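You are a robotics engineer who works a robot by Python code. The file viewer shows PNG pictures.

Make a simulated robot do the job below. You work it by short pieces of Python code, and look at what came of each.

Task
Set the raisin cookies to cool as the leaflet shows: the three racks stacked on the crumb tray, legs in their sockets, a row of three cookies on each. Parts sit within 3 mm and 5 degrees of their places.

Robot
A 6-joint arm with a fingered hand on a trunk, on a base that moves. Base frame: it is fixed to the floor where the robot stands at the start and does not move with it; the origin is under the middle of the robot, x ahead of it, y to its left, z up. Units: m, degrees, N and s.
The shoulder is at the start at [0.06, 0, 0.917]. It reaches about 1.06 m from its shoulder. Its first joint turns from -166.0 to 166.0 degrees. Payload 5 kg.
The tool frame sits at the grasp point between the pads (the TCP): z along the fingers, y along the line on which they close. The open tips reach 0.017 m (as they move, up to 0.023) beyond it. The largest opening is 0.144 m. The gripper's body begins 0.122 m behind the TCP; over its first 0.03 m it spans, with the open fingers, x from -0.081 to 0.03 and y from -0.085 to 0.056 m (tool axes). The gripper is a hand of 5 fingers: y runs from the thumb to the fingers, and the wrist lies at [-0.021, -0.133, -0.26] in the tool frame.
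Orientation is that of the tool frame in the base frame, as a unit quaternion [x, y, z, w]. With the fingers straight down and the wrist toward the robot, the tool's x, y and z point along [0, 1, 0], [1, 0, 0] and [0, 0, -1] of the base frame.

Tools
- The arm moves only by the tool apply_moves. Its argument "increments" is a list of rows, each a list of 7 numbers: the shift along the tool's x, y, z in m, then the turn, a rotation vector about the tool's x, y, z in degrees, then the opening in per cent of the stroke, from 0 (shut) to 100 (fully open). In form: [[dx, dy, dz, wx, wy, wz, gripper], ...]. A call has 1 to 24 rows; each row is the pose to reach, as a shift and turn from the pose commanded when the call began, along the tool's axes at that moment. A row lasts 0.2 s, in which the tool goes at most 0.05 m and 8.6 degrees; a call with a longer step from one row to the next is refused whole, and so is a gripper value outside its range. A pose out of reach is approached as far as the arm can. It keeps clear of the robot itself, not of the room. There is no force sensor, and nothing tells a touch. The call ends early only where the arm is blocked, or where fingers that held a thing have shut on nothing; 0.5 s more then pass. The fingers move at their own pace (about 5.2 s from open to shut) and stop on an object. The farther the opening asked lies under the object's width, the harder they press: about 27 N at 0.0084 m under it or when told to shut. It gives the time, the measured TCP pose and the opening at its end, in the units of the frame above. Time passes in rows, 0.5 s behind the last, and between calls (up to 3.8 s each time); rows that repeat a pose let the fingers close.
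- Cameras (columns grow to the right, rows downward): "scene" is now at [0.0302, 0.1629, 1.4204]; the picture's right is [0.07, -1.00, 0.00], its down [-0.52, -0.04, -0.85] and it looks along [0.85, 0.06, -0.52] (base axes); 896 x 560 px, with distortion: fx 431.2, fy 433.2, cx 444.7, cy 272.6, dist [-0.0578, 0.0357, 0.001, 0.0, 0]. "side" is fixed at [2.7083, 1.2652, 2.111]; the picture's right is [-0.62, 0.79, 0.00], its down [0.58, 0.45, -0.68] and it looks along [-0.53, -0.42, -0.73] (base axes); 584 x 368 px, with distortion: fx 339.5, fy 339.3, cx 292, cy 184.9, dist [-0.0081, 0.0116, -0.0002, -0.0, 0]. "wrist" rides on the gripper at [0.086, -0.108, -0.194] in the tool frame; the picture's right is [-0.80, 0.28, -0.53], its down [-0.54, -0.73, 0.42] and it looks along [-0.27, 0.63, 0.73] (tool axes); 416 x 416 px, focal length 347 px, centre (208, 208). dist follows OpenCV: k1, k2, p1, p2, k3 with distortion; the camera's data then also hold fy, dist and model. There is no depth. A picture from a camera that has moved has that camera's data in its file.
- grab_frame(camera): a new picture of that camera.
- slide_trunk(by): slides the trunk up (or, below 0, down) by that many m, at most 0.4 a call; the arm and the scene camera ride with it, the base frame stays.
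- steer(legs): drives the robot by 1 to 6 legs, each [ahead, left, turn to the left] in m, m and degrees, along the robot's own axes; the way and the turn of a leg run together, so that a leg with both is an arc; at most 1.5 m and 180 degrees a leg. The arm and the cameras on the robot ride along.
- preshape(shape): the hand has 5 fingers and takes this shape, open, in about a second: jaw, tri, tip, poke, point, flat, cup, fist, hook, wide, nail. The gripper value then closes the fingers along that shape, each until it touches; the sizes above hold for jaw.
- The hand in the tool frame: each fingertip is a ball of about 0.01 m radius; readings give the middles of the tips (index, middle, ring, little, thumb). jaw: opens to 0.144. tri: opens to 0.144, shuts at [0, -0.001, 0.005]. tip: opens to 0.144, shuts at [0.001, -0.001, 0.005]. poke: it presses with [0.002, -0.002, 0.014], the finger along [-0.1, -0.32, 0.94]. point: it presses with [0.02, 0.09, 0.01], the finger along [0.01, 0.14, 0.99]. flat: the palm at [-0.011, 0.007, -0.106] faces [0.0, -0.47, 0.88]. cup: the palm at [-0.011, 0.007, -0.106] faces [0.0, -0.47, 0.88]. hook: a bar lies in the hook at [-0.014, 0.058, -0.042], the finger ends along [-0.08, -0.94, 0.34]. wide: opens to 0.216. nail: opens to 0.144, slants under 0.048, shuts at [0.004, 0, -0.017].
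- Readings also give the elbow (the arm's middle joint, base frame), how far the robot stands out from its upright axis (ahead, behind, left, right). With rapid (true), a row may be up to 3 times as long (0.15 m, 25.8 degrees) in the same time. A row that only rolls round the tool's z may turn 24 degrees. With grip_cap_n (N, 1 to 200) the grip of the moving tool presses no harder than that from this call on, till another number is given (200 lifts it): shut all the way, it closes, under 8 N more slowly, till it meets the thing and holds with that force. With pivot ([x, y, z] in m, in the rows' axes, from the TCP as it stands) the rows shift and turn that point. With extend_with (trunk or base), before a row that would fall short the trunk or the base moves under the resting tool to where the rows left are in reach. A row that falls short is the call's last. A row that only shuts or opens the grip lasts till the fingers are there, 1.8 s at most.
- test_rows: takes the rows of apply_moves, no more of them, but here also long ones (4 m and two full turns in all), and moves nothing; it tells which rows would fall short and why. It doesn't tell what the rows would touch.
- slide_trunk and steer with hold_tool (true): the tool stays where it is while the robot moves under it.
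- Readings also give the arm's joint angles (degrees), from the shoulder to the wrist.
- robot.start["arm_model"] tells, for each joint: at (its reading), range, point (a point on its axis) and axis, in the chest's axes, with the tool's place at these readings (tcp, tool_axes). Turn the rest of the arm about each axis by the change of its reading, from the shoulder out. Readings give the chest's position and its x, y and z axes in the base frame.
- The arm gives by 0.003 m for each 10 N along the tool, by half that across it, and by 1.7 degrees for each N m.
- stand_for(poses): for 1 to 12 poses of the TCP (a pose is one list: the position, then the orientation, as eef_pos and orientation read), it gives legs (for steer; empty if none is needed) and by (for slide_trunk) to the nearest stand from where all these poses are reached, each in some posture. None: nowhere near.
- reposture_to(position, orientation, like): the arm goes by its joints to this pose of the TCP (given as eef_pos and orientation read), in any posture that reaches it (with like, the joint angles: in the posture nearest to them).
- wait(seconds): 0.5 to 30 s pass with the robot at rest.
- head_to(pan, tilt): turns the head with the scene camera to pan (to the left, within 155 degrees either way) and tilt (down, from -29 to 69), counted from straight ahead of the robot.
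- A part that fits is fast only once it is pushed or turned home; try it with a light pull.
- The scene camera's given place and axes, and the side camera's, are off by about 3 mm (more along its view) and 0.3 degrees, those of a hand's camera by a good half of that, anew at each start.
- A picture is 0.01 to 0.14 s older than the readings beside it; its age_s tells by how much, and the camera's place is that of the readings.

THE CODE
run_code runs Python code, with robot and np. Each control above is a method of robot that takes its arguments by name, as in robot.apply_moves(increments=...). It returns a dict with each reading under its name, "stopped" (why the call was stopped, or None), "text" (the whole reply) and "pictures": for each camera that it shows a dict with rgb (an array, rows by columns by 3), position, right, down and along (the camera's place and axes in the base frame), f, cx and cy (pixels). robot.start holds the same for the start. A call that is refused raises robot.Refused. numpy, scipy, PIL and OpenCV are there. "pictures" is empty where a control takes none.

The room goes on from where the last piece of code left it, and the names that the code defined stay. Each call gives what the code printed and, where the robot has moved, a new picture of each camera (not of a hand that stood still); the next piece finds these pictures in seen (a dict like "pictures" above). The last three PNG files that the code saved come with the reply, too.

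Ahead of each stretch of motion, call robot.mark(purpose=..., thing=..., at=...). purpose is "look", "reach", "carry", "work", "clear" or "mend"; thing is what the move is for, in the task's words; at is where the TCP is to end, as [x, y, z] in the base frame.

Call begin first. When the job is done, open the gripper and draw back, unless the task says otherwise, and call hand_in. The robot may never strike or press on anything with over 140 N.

Request:
begin()

```text
The code runs in /workdir/runs/start0.
t: 0.0
eef_pos: [0.534, 0.0617, 1.0309]
orientation: [0.707, 0.708, 0.0, -0.001]
grip_width: 0.1439
shape: jaw
fingertips: [[0.0088, 0.0815, 0.005], [-0.0159, 0.0822, 0.0062], [-0.0388, 0.0829, 0.0001], [-0.061, 0.0805, -0.0263], [0.0005, -0.083, 0.003]]
joint angles: [-6.7, -17.3, 0.0, 109.3, -21.3, 60.0, -7.5]
elbow: [-0.0061, -0.009, 1.2659]
trunk travel left (down, up): [-0.326, 0.264]
robot x, y, heading: [0.0004, 0.0024, 0.0]
stands out: [0.643, 0.319, 0.319, 0.319]
chest position: [0.0003, 0.0011, 0.9158]
chest axes: [[1.0, 0.0, -0.0004], [0.0, 1.0, -0.0005], [0.0004, 0.0005, 1.0]]
head pan, tilt: [4.0, 31.5]
at 0 s; pictures: scene, wrist, side
```

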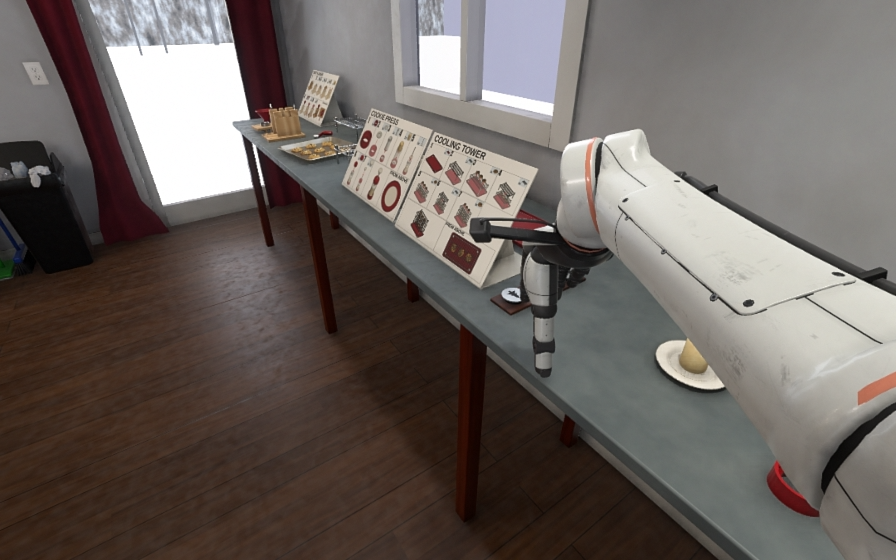

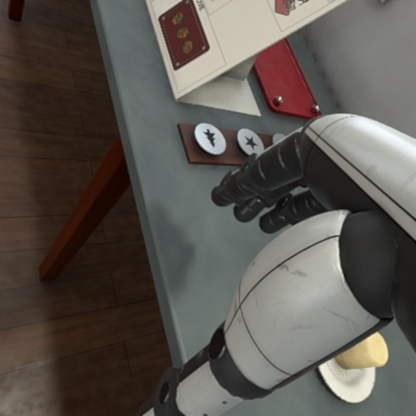

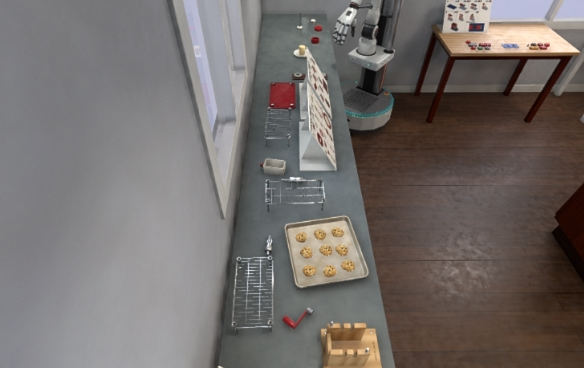

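```python
import numpy as np, cv2, json
from PIL import Image
s=robot.start
print({k:(v if k not in('pictures','text') else None) for k,v in s.items()})
for k,p in s['pictures'].items():
    print(k,{a:(b if a!='rgb' else b.shape) for a,b in p.items()})
def crop(p,box,scale,name):
    im=p['rgb'] if isinstance(p,dict) else p
    x0,y0,x1,y1=box
    c=np.ascontiguousarray(im[y0:y1,x0:x1]).astype(np.uint8)
    c=cv2.resize(c,None,fx=scale,fy=scale,interpolation=cv2.INTER_CUBIC)
    Image.fromarray(c).save(name)
crop(s['pictures']['scene'],(330,90,570,310),5,'a.png')
crop(s['pictures']['side'],(200,0,420,368),3,'b.png')
```

```text
{'stopped': None, 'text': None, 't': 0.0, 'eef_pos': [0.534, 0.0617, 1.0309], 'orientation': [0.707, 0.708, 0.0, -0.001], 'grip_width': 0.1439, 'shape': 'jaw', 'fingertips': [[0.0088, 0.0815, 0.005], [-0.0159, 0.0822, 0.0062], [-0.0388, 0.0829, 0.0001], [-0.061, 0.0805, -0.0263], [0.0005, -0.083, 0.003]], 'joint angles': [-6.7, -17.3, 0.0, 109.3, -21.3, 60.0, -7.5], 'elbow': [-0.0061, -0.009, 1.2659], 'trunk travel left (down, up)': [-0.326, 0.264], 'robot x, y, heading': [0.0004, 0.0024, 0.0], 'stands out': [0.643, 0.319, 0.319, 0.319], 'chest position': [0.0003, 0.0011, 0.9158], 'chest axes': [[1.0, 0.0, -0.0004], [0.0, 1.0, -0.0005], [0.0004, 0.0005, 1.0]], 'head pan, tilt': [4.0, 31.5], 'pictures': None, 'arm_model': {'at': [-6.73, -17.31, 0.0, 109.29, -21.28, 60.01, -7.49], 'range': [[-164.0, 164.0], [-84.0, 118.0], [0.0, 0.0], [2.0, 147.0], [-164.0, 164.0], [-164.0, 164.0], [-172.0, 172.0]], 'point': [[0.0597, -0.0004, -0.1714], [0.0597, -0.0005, 0.0003], [0.0283, -0.0042, 0.1016], [-0.0079, -0.0086, 0.3496], [0.1237, 0.0069, 0.3842], [0.4006, 0.0396, 0.3747], [0.4428, 0.0397, 0.3188]], 'axis': [[0.0004, 0.0005, -1.0], [-0.1172, 0.9931, 0.0005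], [0.0, 0.0, 0.0], [-0.1172, 0.9931, 0.0005], [0.9925, 0.1172, -0.0342], [0.3912, 0.8588, -0.3308], [0.6021, 0.0007, -0.7984]], 'slides': [False, False, False, False, False, False, False], 'tcp': [0.534, 0.0611, 0.1146], 'tool_axes': [[-0.0001, 1.0, 0.0007], [1.0, 0.0001, 0.0004], [0.0004, 0.0007, -1.0]]}}
scene {'position': array([0.0302, 0.1629, 1.4204]), 'right': array([ 7.050e-02, -9.975e-01,  5.000e-04]), 'down': array([-0.5209, -0.0372, -0.8528]), 'along': array([ 0.8507,  0.0599, -0.5223]), 'f': 431.2, 'cx': 444.7, 'cy': 272.6, 'fy': 433.2, 'dist': array([-0.0578,  0.0357,  0.001 ,  0.    ,  0.    ]), 'model': 'radial', 'age_s': 0.047, 'rgb': (560, 896, 3)}
wrist {'position': array([0.4265, 0.1487, 1.2237]), 'right': array([ 0.285 , -0.7965,  0.5332]), 'down': array([-0.7254, -0.5429, -0.4233]), 'along': array([ 0.6267, -0.2661, -0.7325]), 'f': 346.9, 'cx': 208.0, 'cy': 208.0, 'age_s': 0.034, 'rgb': (416, 416, 3)}
side {'position': array([2.7083, 1.2652, 2.111 ]), 'right': array([-0.6184,  0.7858,  0.    ]), 'down': array([ 0.5763,  0.4535, -0.6799]), 'along': array([-0.5343, -0.4205, -0.7333]), 'f': 339.5, 'cx': 292.0, 'cy': 184.9, 'fy': 339.3, 'dist': array([-0.0081,  0.0116, -0.0002, -0.    ,  0.    ]), 'model': 'radial', 'age_s': 0.083, 'rgb': (368, 584, 3)}
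at 0 s; pictures: a.png, b.png
```

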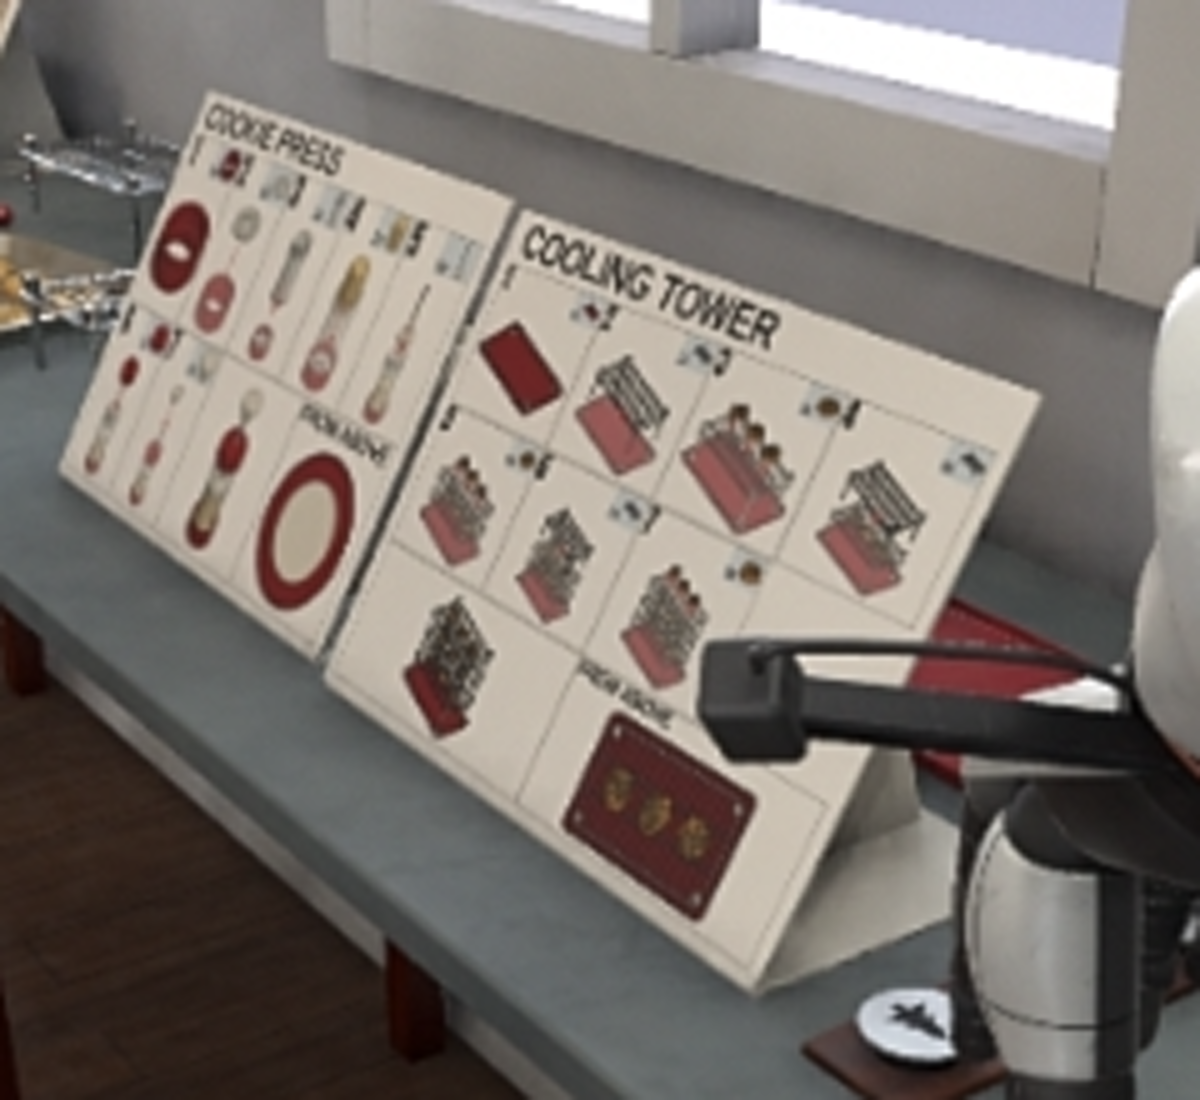

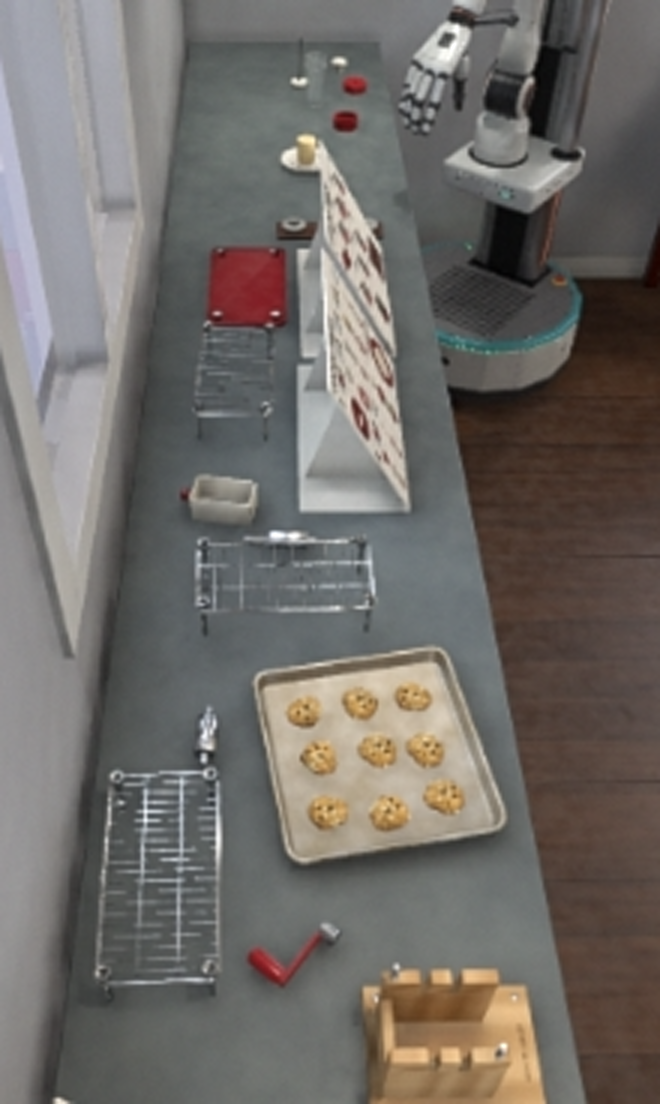

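```python
from scipy.spatial.transform import Rotation as Rot
from scipy.optimize import least_squares
np.set_printoptions(precision=4,suppress=True,linewidth=160)
def camR(p):
    R=np.array([p['right'],p['down'],p['along']],float)
    U,_,Vt=np.linalg.svd(R); return U@Vt
def Kd(p):
    return np.array([[p['f'],0,p['cx']],[0,p.get('fy',p['f']),p['cy']],[0,0,1.]]), np.array(p.get('dist',np.zeros(5)),float)
def ray(p,uv):
    K,d=Kd(p)
    n=cv2.undistortPointsIter(np.array([[uv]],float),K,d,None,None,(3,50,1e-10))[0,0]
    r=camR(p).T@np.array([n[0],n[1],1.]); return r/np.linalg.norm(r)
def proj(p,X):
    X=np.atleast_2d(np.array(X,float)); K,d=Kd(p)
    c=(X-np.array(p['position']))@camR(p).T
    x=c[:,0]/c[:,2]; y=c[:,1]/c[:,2]; r2=x*x+y*y
    k=1+d[0]*r2+d[1]*r2*r2+d[4]*r2**3
    xd=x*k+2*d[2]*x*y+d[3]*(r2+2*x*x); yd=y*k+d[2]*(r2+2*y*y)+2*d[3]*x*y
    return np.stack([K[0,0]*xd+K[0,2],K[1,1]*yd+K[1,2]],1)
def onz(p,uv,z):
    r=ray(p,uv); o=np.array(p['position']); return o+r*(z-o[2])/r[2]
def tri(obs):
    A=np.zeros((3,3));b=np.zeros(3)
    for p,uv in obs:
        r=ray(p,uv);M=np.eye(3)-np.outer(r,r);A+=M;b+=M@np.array(p['position'])
    X=np.linalg.solve(A,b)
    return X,[np.round(proj(p,X)[0]-uv,1) for p,uv in obs]
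S0=s['pictures']['scene'];D0=s['pictures']['side'];W0=s['pictures']['wrist']
crop(S0,(220,60,400,200),6,'a.png')
crop(D0,(220,130,400,368),5,'b.png')
crop(D0,(240,30,370,190),7,'c.png')
```

```text
at 0 s; pictures: a.png, b.png, c.png
```

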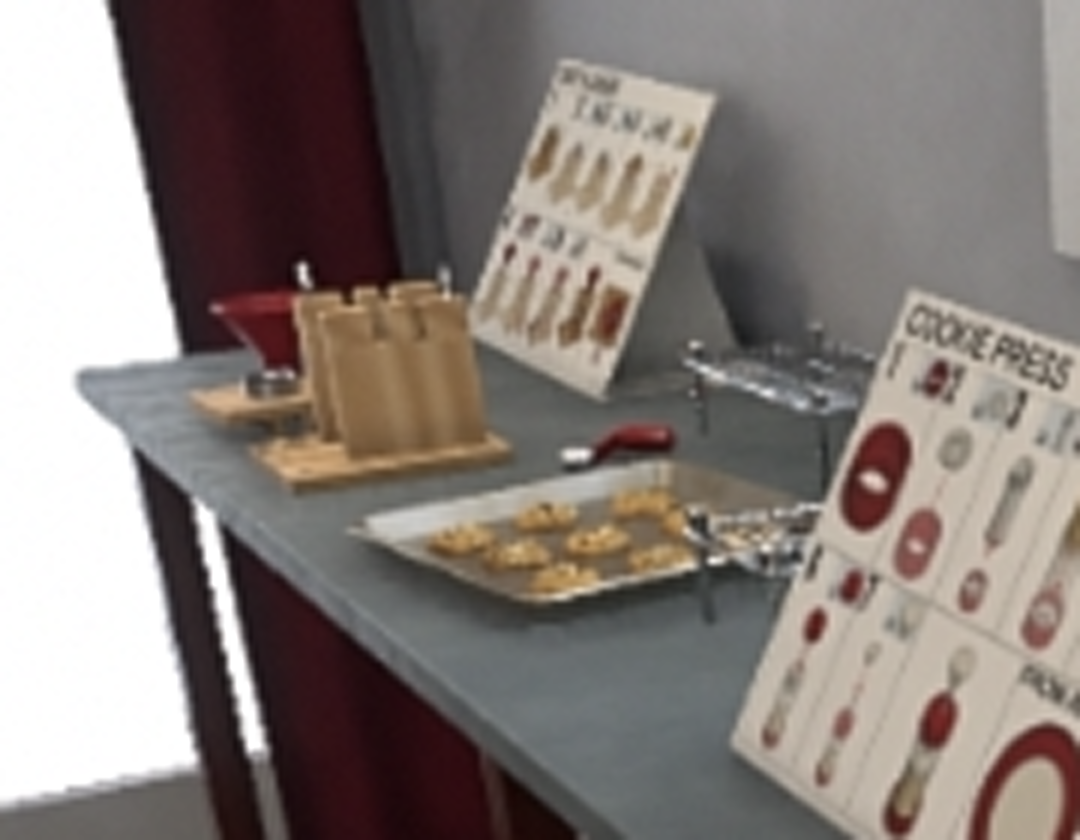

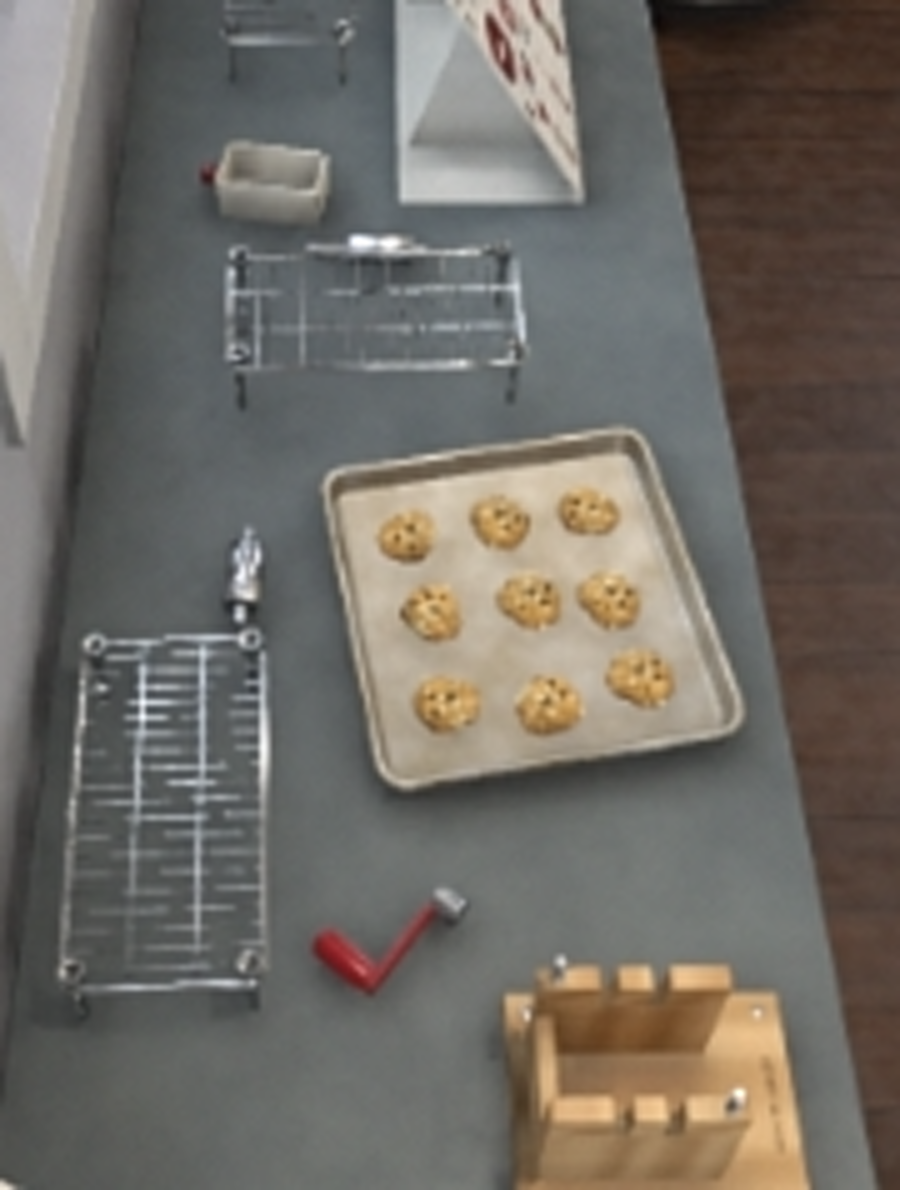

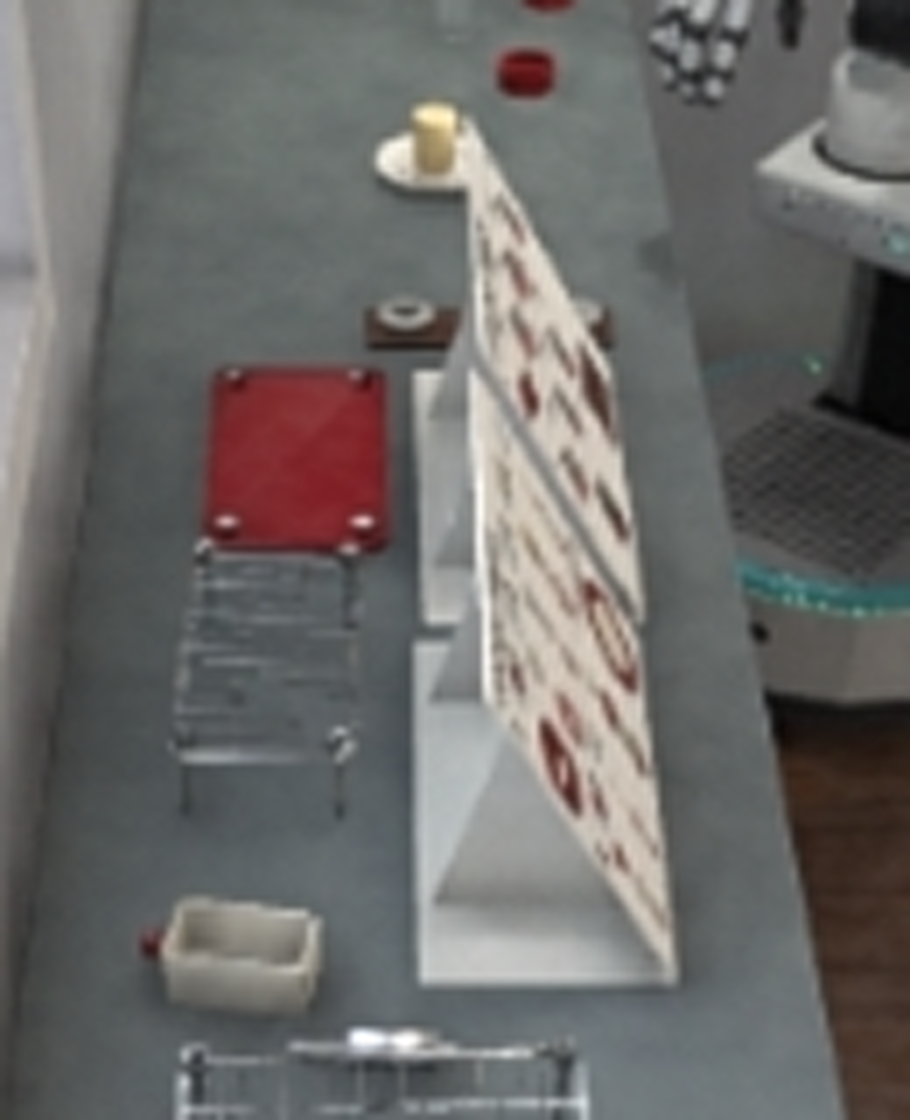

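```python
def uc(box,sc,px): return np.array([box[0]+(px[0]+.5)/sc-.5, box[1]+(px[1]+.5)/sc-.5])
sa=lambda *px: uc((220,60),6,px); sa0=lambda *px: uc((330,90),5,px)
db=lambda *px: uc((220,130),5,px); dc=lambda *px: uc((240,30),7,px)
print('press BL',tri([(S0,sa(733,745)),(D0,dc(676,985))]))
print('press TL',tri([(S0,sa(912,288)),(D0,dc(490,700))]))
print('tower TR',tri([(S0,sa0(1040,396)),(D0,dc(466,118))]))
print('tower TL',tri([(S0,sa0(521,207)),(D0,dc(473,335))]))
print('tower BL',tri([(S0,sa0(326,680)),(D0,dc(642,620))]))
print('tower BR',tri([(S0,sa0(755,993)),(W0,(177,101))]))
print('cookie',tri([(S0,sa(462,538)),(D0,db(641,678))]))
print('cookie',tri([(S0,sa(565,578)),(D0,db(589,510))]))
print('crank',tri([(S0,sa(575,457)),(D0,db(449,904))]))
```

```text
press BL (array([1.5672, 0.6635, 0.8551]), [array([ 0.2, -0.1]), array([0.2, 0.1])])
press TL (array([1.655 , 0.5438, 1.1179]), [array([ 0.6, -0.3]), array([0.4, 0.2])])
tower TR (array([0.9785, 0.0207, 1.1191]), [array([ 0.6, -0.6]), array([0.2, 0.2])])
tower TL (array([1.2993, 0.2747, 1.1265]), [array([ 3.2, -2.3]), array([1.5, 1.4])])
tower BL (array([1.2069, 0.3947, 0.8596]), [array([ 1. , -0.4]), array([0.5, 0.2])])
tower BR (array([0.9344, 0.1341, 0.8237]), [array([0.9, 0. ]), array([-1.1, -0.8])])
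cookie (array([2.0092, 1.0081, 0.8594]), [array([ 0., -0.]), array([0., 0.])])
cookie (array([1.8961, 0.8842, 0.8624]), [array([ 0.2, -0. ]), array([0.2, 0.1])])
crank (array([2.2601, 0.998 , 0.861 ]), [array([ 0.4, -0.1]), array([0.6, 0.2])])
at 0 s; pictures: none, as the robot has not moved
```

```python
ZT=0.85
e=[onz(D0,p,ZT) for p in [(327,14),(346,140),(372,260),(394,367)]]
e2=[onz(S0,p,ZT) for p in [(234,123),(305,187),(460,316),(700,505)]]
w=[onz(D0,p,ZT) for p in [(262,14),(248,130),(236,230),(220,350)]]
print(np.array(e),np.array(e2),np.array(w))
d=e[-1]-e[0]; print(np.degrees(np.arctan2(d[1],d[0])))
d=e2[0]-e2[-1]; print(np.degrees(np.arctan2(d[1],d[0])))
TH=np.radians(38.2)
# table frame: X toward wall, Y along the table (to the left when facing the wall)
PHI=TH-np.pi/2
RT=Rot.from_euler('z',PHI).as_matrix()  # table->base
def T(X): return np.array(X)@RT
def B(X): return np.array(X)@RT.T
print(T(e),T(e2),T(w))
for n,pp,z in [('tray',[dc(215,368),dc(385,370),dc(203,548),dc(388,550)],ZT+.005),
 ('rackA feet',[dc(185,812),dc(339,815),dc(349,622)],ZT),
 ('rackB feet',[db(241,407),db(510,402),db(497,303)],ZT),
 ('rackC feet',[db(82,1015),db(254,1008),db(250,688),db(102,690)],ZT),
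 ('sheet',[db(322,475),db(635,425),db(745,725),db(392,792)],ZT+.02),
 ('cookies',[db(407,535),db(501,522),db(589,510),db(431,611),db(530,600),db(610,600),db(447,704),db(548,704),db(641,678)],ZT+.012),
 ('stand',[dc(415,371),dc(422,625),dc(415,642),dc(420,983),dc(676,985),dc(642,620)],ZT),
 ('box',[dc(167,1002),dc(310,1012)],ZT)]:
    print(n);print(T([onz(D0,p,z) for p in pp]))
print(T([[1.655 , 0.5438, 1.1179],[0.9785, 0.0207, 1.1191],s['eef_pos']]))
```

```text
[[-0.1614 -0.569   0.85  ]
 [ 1.3186  0.5684  0.85  ]
 [ 1.9202  1.0731  0.85  ]
 [ 2.2372  1.3338  0.85  ]] [[ 2.5909  1.6214  0.85  ]
 [ 1.538   0.7992  0.85  ]
 [ 0.782   0.1824  0.85  ]
 [ 0.3809 -0.1625  0.85  ]] [[ 0.2214 -1.0554  0.85  ]
 [ 1.6008  0.0599  0.85  ]
 [ 2.1639  0.5153  0.85  ]
 [ 2.5637  0.8313  0.85  ]]
38.42703539231097
38.91045369128378
[[ 0.3474 -0.4787  0.85  ]
 [ 0.3688  1.3878  0.85  ]
 [ 0.3442  2.1726  0.85  ]
 [ 0.3353  2.5829  0.85  ]] [[0.328  3.0387 0.85  ]
 [0.323  1.7029 0.85  ]
 [0.3403 0.7273 0.85  ]
 [0.3632 0.1989 0.85  ]] [[ 0.9663 -0.4787  0.85  ]
 [ 0.9429  1.2951  0.85  ]
 [ 0.9332  2.0192  0.85  ]
 [ 0.9322  2.5288  0.85  ]]
tray
[[0.8331 0.762  0.855 ]
 [0.6626 0.7658 0.855 ]
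 [0.8304 1.0742 0.855 ]
 [0.6615 1.0774 0.855 ]]
rackA feet
[[0.8282 1.437  0.85  ]
 [0.7033 1.4407 0.85  ]
 [0.6966 1.1801 0.85  ]]
rackB feet
[[0.795  1.91   0.85  ]
 [0.5403 1.9039 0.85  ]
 [0.5458 1.7777 0.85  ]]
rackC feet
[[0.8829 2.4696 0.85  ]
 [0.7588 2.4646 0.85  ]
 [0.7733 2.2062 0.85  ]
 [0.8956 2.2081 0.85  ]]
sheet
[[0.7166 2.0038 0.87  ]
 [0.4288 1.947  0.87  ]
 [0.3737 2.2505 0.87  ]
 [0.6573 2.3076 0.87  ]]
cookies
[[0.641  2.0629 0.862 ]
 [0.5576 2.0491 0.862 ]
 [0.4786 2.0363 0.862 ]
 [0.6221 2.14   0.862 ]
 [0.5373 2.1292 0.862 ]
 [0.4691 2.1293 0.862 ]
 [0.6114 2.2274 0.862 ]
 [0.5292 2.2274 0.862 ]
 [0.4509 2.2038 0.862 ]]
stand
[[0.6324 0.7592 0.85  ]
 [0.6321 1.1845 0.85  ]
 [0.6386 1.2093 0.85  ]
 [0.6406 1.6342 0.85  ]
 [0.4477 1.6364 0.85  ]
 [0.4372 1.1771 0.85  ]]
box
[[0.8303 1.6545 0.85  ]
 [0.7231 1.665  0.85  ]]
[[0.5961 1.6369 1.1179]
 [0.5888 0.7818 1.1191]
 [0.2817 0.4578 1.0309]]
at 0 s; pictures: none, as the robot has not moved
```

```python
print('legs',T([onz(S0,p,0) for p in [(457,513),(467,521),(475,515),(327,331),(332,334),(337,331),(269,246),(567,446),(412,302)]]))
crop(D0,(320,0,420,140),8,'a.png')
crop(S0,(380,0,620,170),5,'b.png')
crop(D0,(160,0,280,240),5,'c.png')
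am=s['arm_model']
P=np.array(am['point']);AX=np.array(am['axis']);Q0=np.array(am['at']);RNG=np.array(am['range'])
TCP0=np.array(am['tcp']);R0=np.array(am['tool_axes']).T
def fk(q,links=False):
    R=np.eye(3);t=np.zeros(3);pts=[]
    for i in range(7):
        pts.append(R@P[i]+t)
        if i==2: continue
        a=AX[i]/np.linalg.norm(AX[i])
        Ri=Rot.from_rotvec(a*np.radians(q[i]-Q0[i])).as_matrix()
        t=R@(P[i]-Ri@P[i])+t;R=R@Ri
    p=R@TCP0+t
    return (p,R@R0,np.array(pts)) if links else (p,R@R0)
print(fk(Q0,True))
print([m for m in dir(robot) if not m.startswith('_')])
import time
```

```text
legs [[ 0.3703  0.7571 -0.    ]
 [ 0.382   0.717   0.    ]
 [ 0.4158  0.718   0.    ]
 [ 0.3636  1.9083  0.    ]
 [ 0.3762  1.8708  0.    ]
 [ 0.407   1.8792  0.    ]
 [ 0.3655  3.039   0.    ]
 [ 0.87    0.7298 -0.    ]
 [ 0.861   1.8842  0.    ]]
(array([0.534 , 0.0611, 0.1146]), array([[-0.0001,  1.    ,  0.0004],
       [ 1.    ,  0.0001,  0.0007],
       [ 0.0007,  0.0004, -1.    ]]), array([[ 0.0597, -0.0004, -0.1714],
       [ 0.0597, -0.0005,  0.0003],
       [ 0.0283, -0.0042,  0.1016],
       [-0.0079, -0.0086,  0.3496],
       [ 0.1237,  0.0069,  0.3842],
       [ 0.4006,  0.0396,  0.3747],
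       [ 0.4428,  0.0397,  0.3188]]))
['Refused', 'start']
at 0 s; pictures: a.png, b.png, c.png
```

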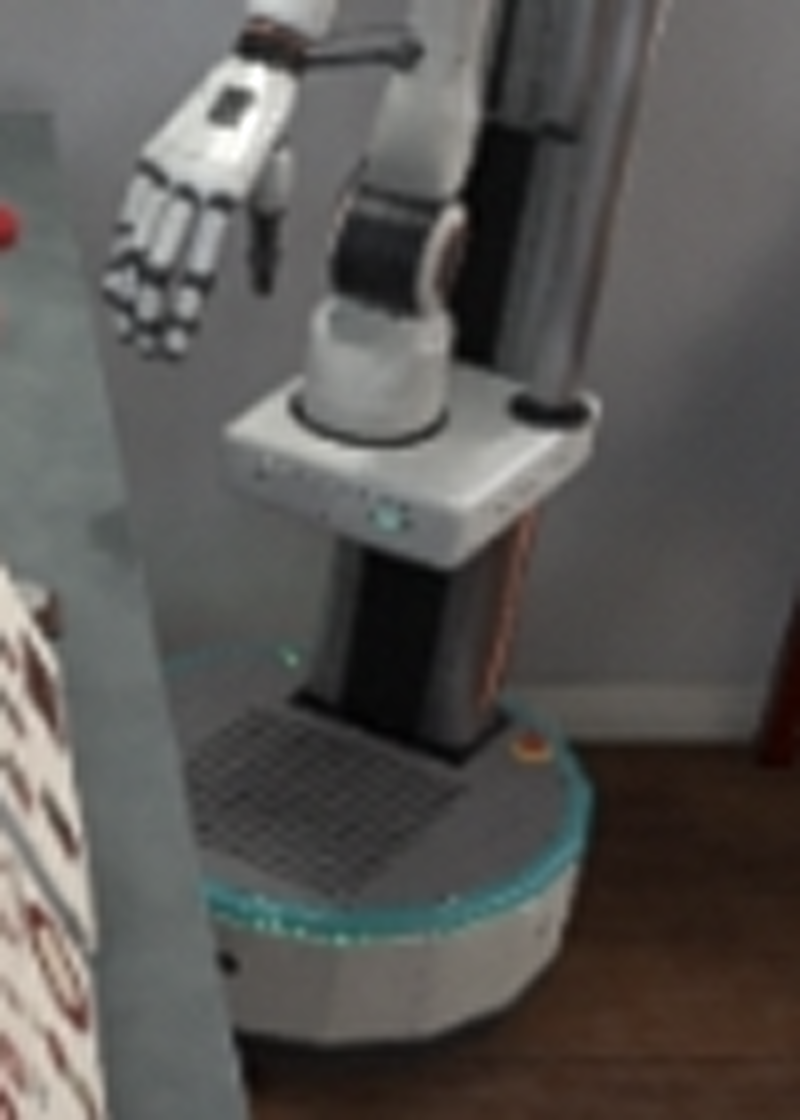

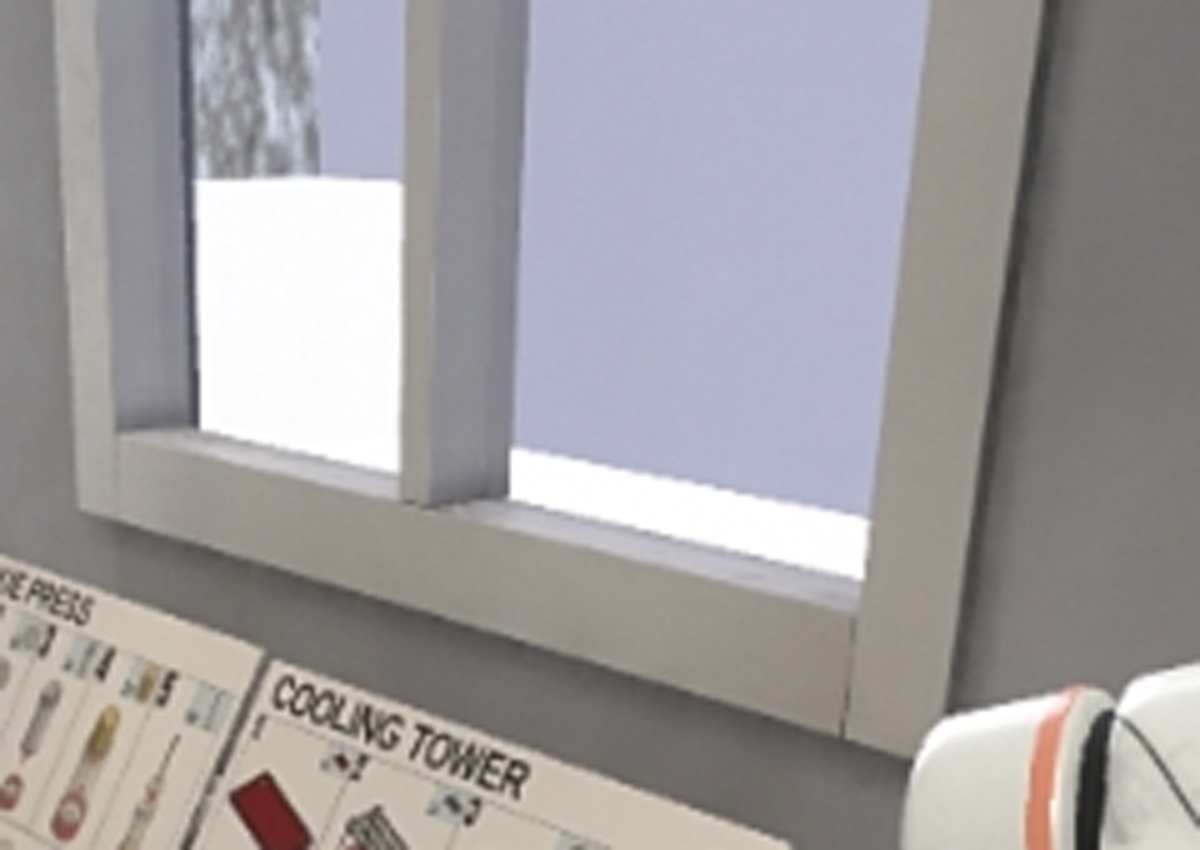

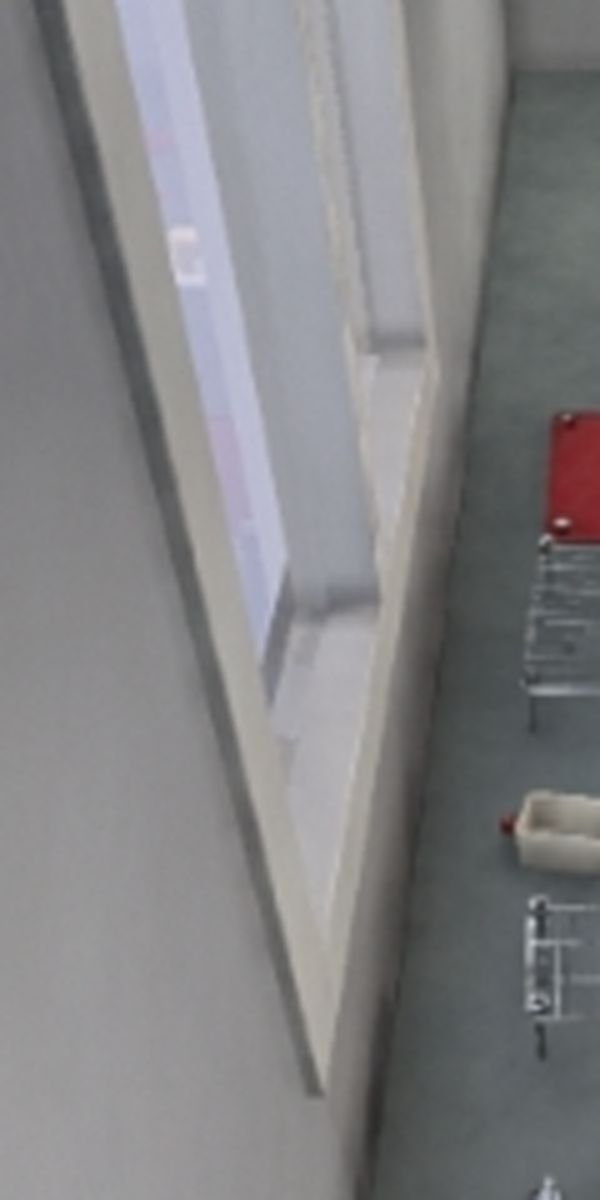

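```python
da=lambda *px: uc((320,0),8,px)
for z in (0.6,0.65,0.7,0.75):
    print(z,[onz(D0,da(*p),z)[:2] for p in [(228,435),(462,510),(600,400),(370,405),(550,408)]])
print('window',[ (T(x[0]),x[1]) for x in [tri([(S0,uc((380,0),5,(80,510))),(D0,uc((160,0),5,(326,1095)))])]])
def ik(p,R,q0,w=0.2):
    idx=[0,1,3,4,5,6]
    def f(x):
        q=np.zeros(7);q[idx]=x
        pp,RR=fk(q)
        return np.r_[pp-p,w*Rot.from_matrix(RR@R.T).as_rotvec()]
    x0=np.clip(np.array(q0,float)[idx],RNG[idx,0]+.01,RNG[idx,1]-.01)
    r=least_squares(f,x0,bounds=(RNG[idx,0],RNG[idx,1]),xtol=1e-8,ftol=1e-10,max_nfev=60)
    q=np.zeros(7);q[idx]=r.x
    return q,np.linalg.norm(r.fun)
RD=np.array([[0,1,0],[1,0,0],[0,0,-1.]]).T
def Rdown(yaw=0,tilt=0,roll=0):
    # yaw: direction of tool y (deg, from X); tilt about tool x; roll about tool y
    return Rot.from_euler('z',yaw,degrees=True).as_matrix()@RD@Rot.from_euler('x',tilt,degrees=True).as_matrix()@Rot.from_euler('y',roll,degrees=True).as_matrix()
t0=time.time()
for st in [(0.1,1.35,1.17),(0.1,1.5,1.17)]:
  print(st)
  for nm,p,yaws in [('tray',(0.747,0.92,0.92),(0,-90)),('trayfar',(0.747,0.84,0.94),(-45,-90)),('A',(0.765,1.31,0.92),(0,)),('B',(0.67,1.84,0.92),(90,-90)),('ck',(0.61,2.23,0.87),(0,60)),('C',(0.83,2.34,0.92),(0,))]:
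    for y in yaws:
        q0=Q0.copy();d=np.array(p)-st;q0[0]=-np.degrees(np.arctan2(d[1],d[0]));q0[1]=50;q0[3]=60
        q,e=ik(d,Rdown(y),q0);print(nm,y,np.round(q),round(e,4))
print(time.time()-t0)
```

```text
0.6 [array([-0.0498, -0.2301]), array([-0.0594,  0.0752]), array([-0.4044,  0.0747]), array([-0.2212, -0.1366]), array([-0.3482,  0.0371])]
0.65 [array([ 0.0415, -0.1806]), array([0.0322, 0.1146]), array([-0.3014,  0.1141]), array([-0.1242, -0.0903]), array([-0.2471,  0.0777])]
0.7 [array([ 0.1328, -0.1311]), array([0.1238, 0.154 ]), array([-0.1984,  0.1535]), array([-0.0273, -0.0439]), array([-0.146 ,  0.1183])]
0.75 [array([ 0.224 , -0.0817]), array([0.2154, 0.1934]), array([-0.0954,  0.1929]), array([0.0696, 0.0025]), array([-0.0448,  0.159 ])]
window [(array([0.943 , 2.1004, 1.0394]), [array([ 0.5, -0.3]), array([0.6, 0.4])])]
(0.1, 1.35, 1.17)
tray 0 [ 45.  46.   0.  79.  36.  42. -90.] 0.0
tray -90 [ 28.  46.   0.  79. -62.  54.  80.] 0.0
trayfar -45 [ 42.  45.   0.  78. -11.  23.   2.] 0.0
trayfar -90 [ 34.  51.   0.  67. -58.  56.  67.] 0.0
A 0 [  7.  25.   0. 116.  60.   6. -68.] 0.0
B 90 [ -34.   46.    0.   79.   35.   50. -102.] 0.0
B -90 [-52.  83.   0.  12. -81. 144.  81.] 0.0143
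ck 0 [-69.  89.   0.  12. -56.  58.  69.] 0.0906
ck 60 [-62.  89.   0.  12. -13.  35.  -4.] 0.0572
C 0 [-58.  89.   0.  12. -59.  30.  83.] 0.2318
(0.1, 1.5, 1.17)
tray 0 [ 53.  71.   0.  34.  17.  66. -86.] 0.0
tray -90 [ 38.  61.   0.  52. -54.  57.  58.] 0.0
trayfar -45 [ 51.  69.   0.  35.  -7.  46. -20.] 0.0
trayfar -90 [ 43.  82.   0.  12. -50.  73.  35.] 0.0032
A 0 [ 24.  30.   0. 107.  57.  19. -85.] 0.0
B 90 [ -21.   37.    0.   96.   38.   53. -120.] 0.0
B -90 [-44.  53.   0.  67. -59. 106. 108.] 0.0
ck 0 [-66.  87.   0.  12. -59.  80.  53.] 0.0057
ck 60 [-56.  67.   0.  49.  -3.  31. -15.] 0.0
C 0 [-55.  87.   0.  12. -53.  42.  66.] 0.1354
0.5809280872344971
at 0 s; pictures: none, as the robot has not moved
```

```python
LOG=[s]
last=s
def upd(r):
    global last
    last=r;LOG.append({k:v for k,v in r.items() if k!='pictures'});return r
def baseT(r=None):
    r=r or last
    x,y,h=r['robot x, y, heading'];p=T([x,y,0]);return np.array([p[0],p[1],h-np.degrees(PHI)])
def leg(frm,to):
    a=np.radians(frm[2]);th=np.radians(to[2]-frm[2])
    d=np.array([[np.cos(a),np.sin(a)],[-np.sin(a),np.cos(a)]])@(np.array(to[:2])-frm[:2])
    if abs(th)>1e-6:
        V=np.array([[np.sin(th),-(1-np.cos(th))],[1-np.cos(th),np.sin(th)]])/th
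        d=np.linalg.solve(V,d)
    return [float(d[0]),float(d[1]),float(np.degrees(th))]
def poseT(r=None):
    r=r or last
    return T(r['eef_pos']),RT.T@Rot.from_quat(r['orientation']).as_matrix()
def mark(purpose,thing,atT): robot.mark(purpose=purpose,thing=thing,at=[float(v) for v in B(atT)])
def tcp_after(to):
    b=baseT();p,_=poseT()
    Rz=Rot.from_euler('z',to[2]-b[2],degrees=True).as_matrix()
    return Rz@(p-[b[0],b[1],0])+[to[0],to[1],0]
to=[0.0,0.36,42]
print(baseT(),leg(baseT(),to),tcp_after(to))
mark('look','leaflet',tcp_after(to))
r=upd(robot.steer(legs=[leg(baseT(),to)]))
print(r['text']);print(baseT(),poseT())
```

```text
[-0.0016  0.0018 51.8   ] [0.2629853380464967, 0.2438503023637563, -9.799999999999997] [0.3569 0.7611 1.0309]
t: 2.4
eef_pos: [0.8225, 0.195, 1.0306]
orientation: [0.765, 0.644, -0.002, 0.0]
grip_width: 0.1439
shape: jaw
fingertips: [[0.0088, 0.0815, 0.005], [-0.0159, 0.0822, 0.0062], [-0.0388, 0.0829, 0.0001], [-0.061, 0.0805, -0.0263], [0.0005, -0.083, 0.003]]
joint angles: [-6.8, -17.3, 0.0, 109.2, -21.4, 60.1, -7.5]
elbow: [0.277, 0.2143, 1.2629]
trunk travel left (down, up): [-0.326, 0.264]
robot x, y, heading: [0.2862, 0.2281, -9.8]
stands out: [0.642, 0.319, 0.319, 0.319]
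chest position: [0.2851, 0.2251, 0.9169]
chest axes: [[0.9854, -0.1701, -0.0002], [0.1701, 0.9854, -0.0003], [0.0002, 0.0003, 1.0]]
head pan, tilt: [4.0, 31.5]
[-0.0023  0.366  42.    ] (array([0.3554, 0.767 , 1.0306]), array([[-0.6689,  0.7433,  0.0001],
       [ 0.7433,  0.6689, -0.004 ],
       [-0.0031, -0.0026, -1.    ]]))
at 2 s; pictures: scene, wrist, side
```

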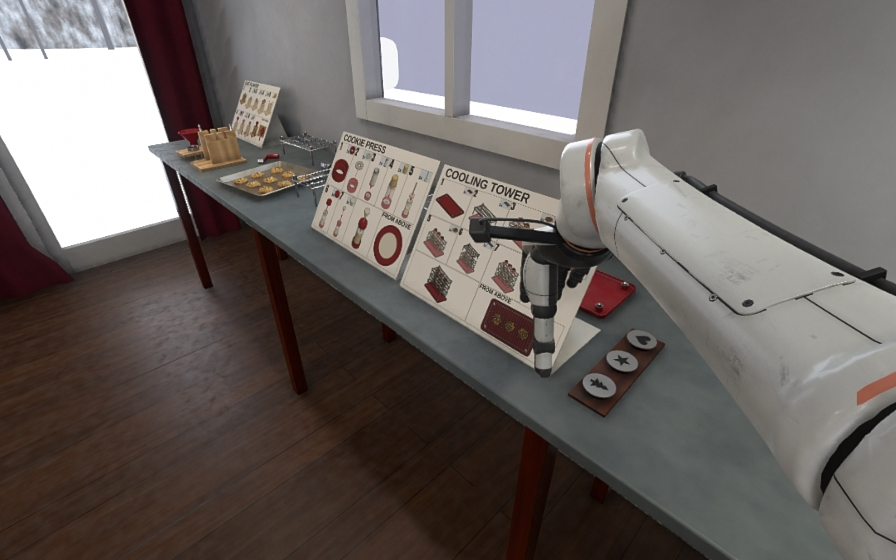

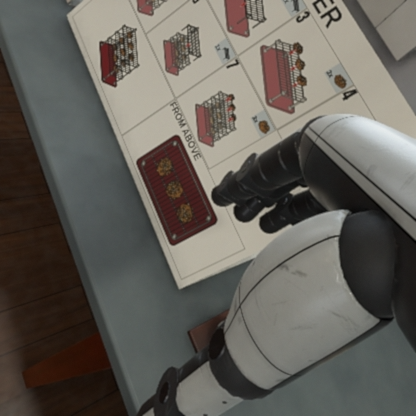

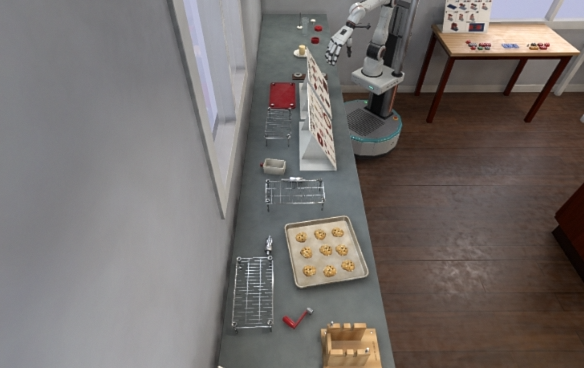

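```python
import copy,pickle
PICS={'0':s['pictures']};RD_={'0':s}
def keep(n):
    PICS[n]=copy.deepcopy(seen);RD_[n]={k:v for k,v in last.items() if k!='pictures'}
    return PICS[n]
keep('1');S1=PICS['1']['scene'];W1=PICS['1']['wrist']
def rect(p,o,ex,ey,w,h,res,name=None):
    # o,ex,ey in the table frame
    xs=np.arange(0,w,res);ys=np.arange(0,h,res)
    G=np.array(o)+xs[None,:,None]*np.array(ex)+ys[:,None,None]*np.array(ey)
    uv=proj(p,B(G.reshape(-1,3))).reshape(len(ys),len(xs),2).astype(np.float32)
    im=cv2.remap(np.ascontiguousarray(p['rgb']).astype(np.uint8),uv[...,0],uv[...,1],cv2.INTER_LANCZOS4)
    if name: Image.fromarray(im).save(name)
    return im
dn=np.array([0.44-0.594,0,0.855-1.119]);L=np.linalg.norm(dn);dn/=L;print(L)
im=rect(W1,np.array([0.594,1.22,1.119])-dn*0.01,[0,-1,0],dn,0.48,0.34,0.0004)
Image.fromarray(np.clip(im*1.4,0,255).astype(np.uint8)).save('a.png')
crop(np.clip(W1['rgb']*1.8,0,255),(120,125,230,255),8,'b.png')
crop(S1,(460,170,660,340),6,'c.png')
```

```text
0.3056337677678957
at 2 s; pictures: a.png, b.png, c.png
```

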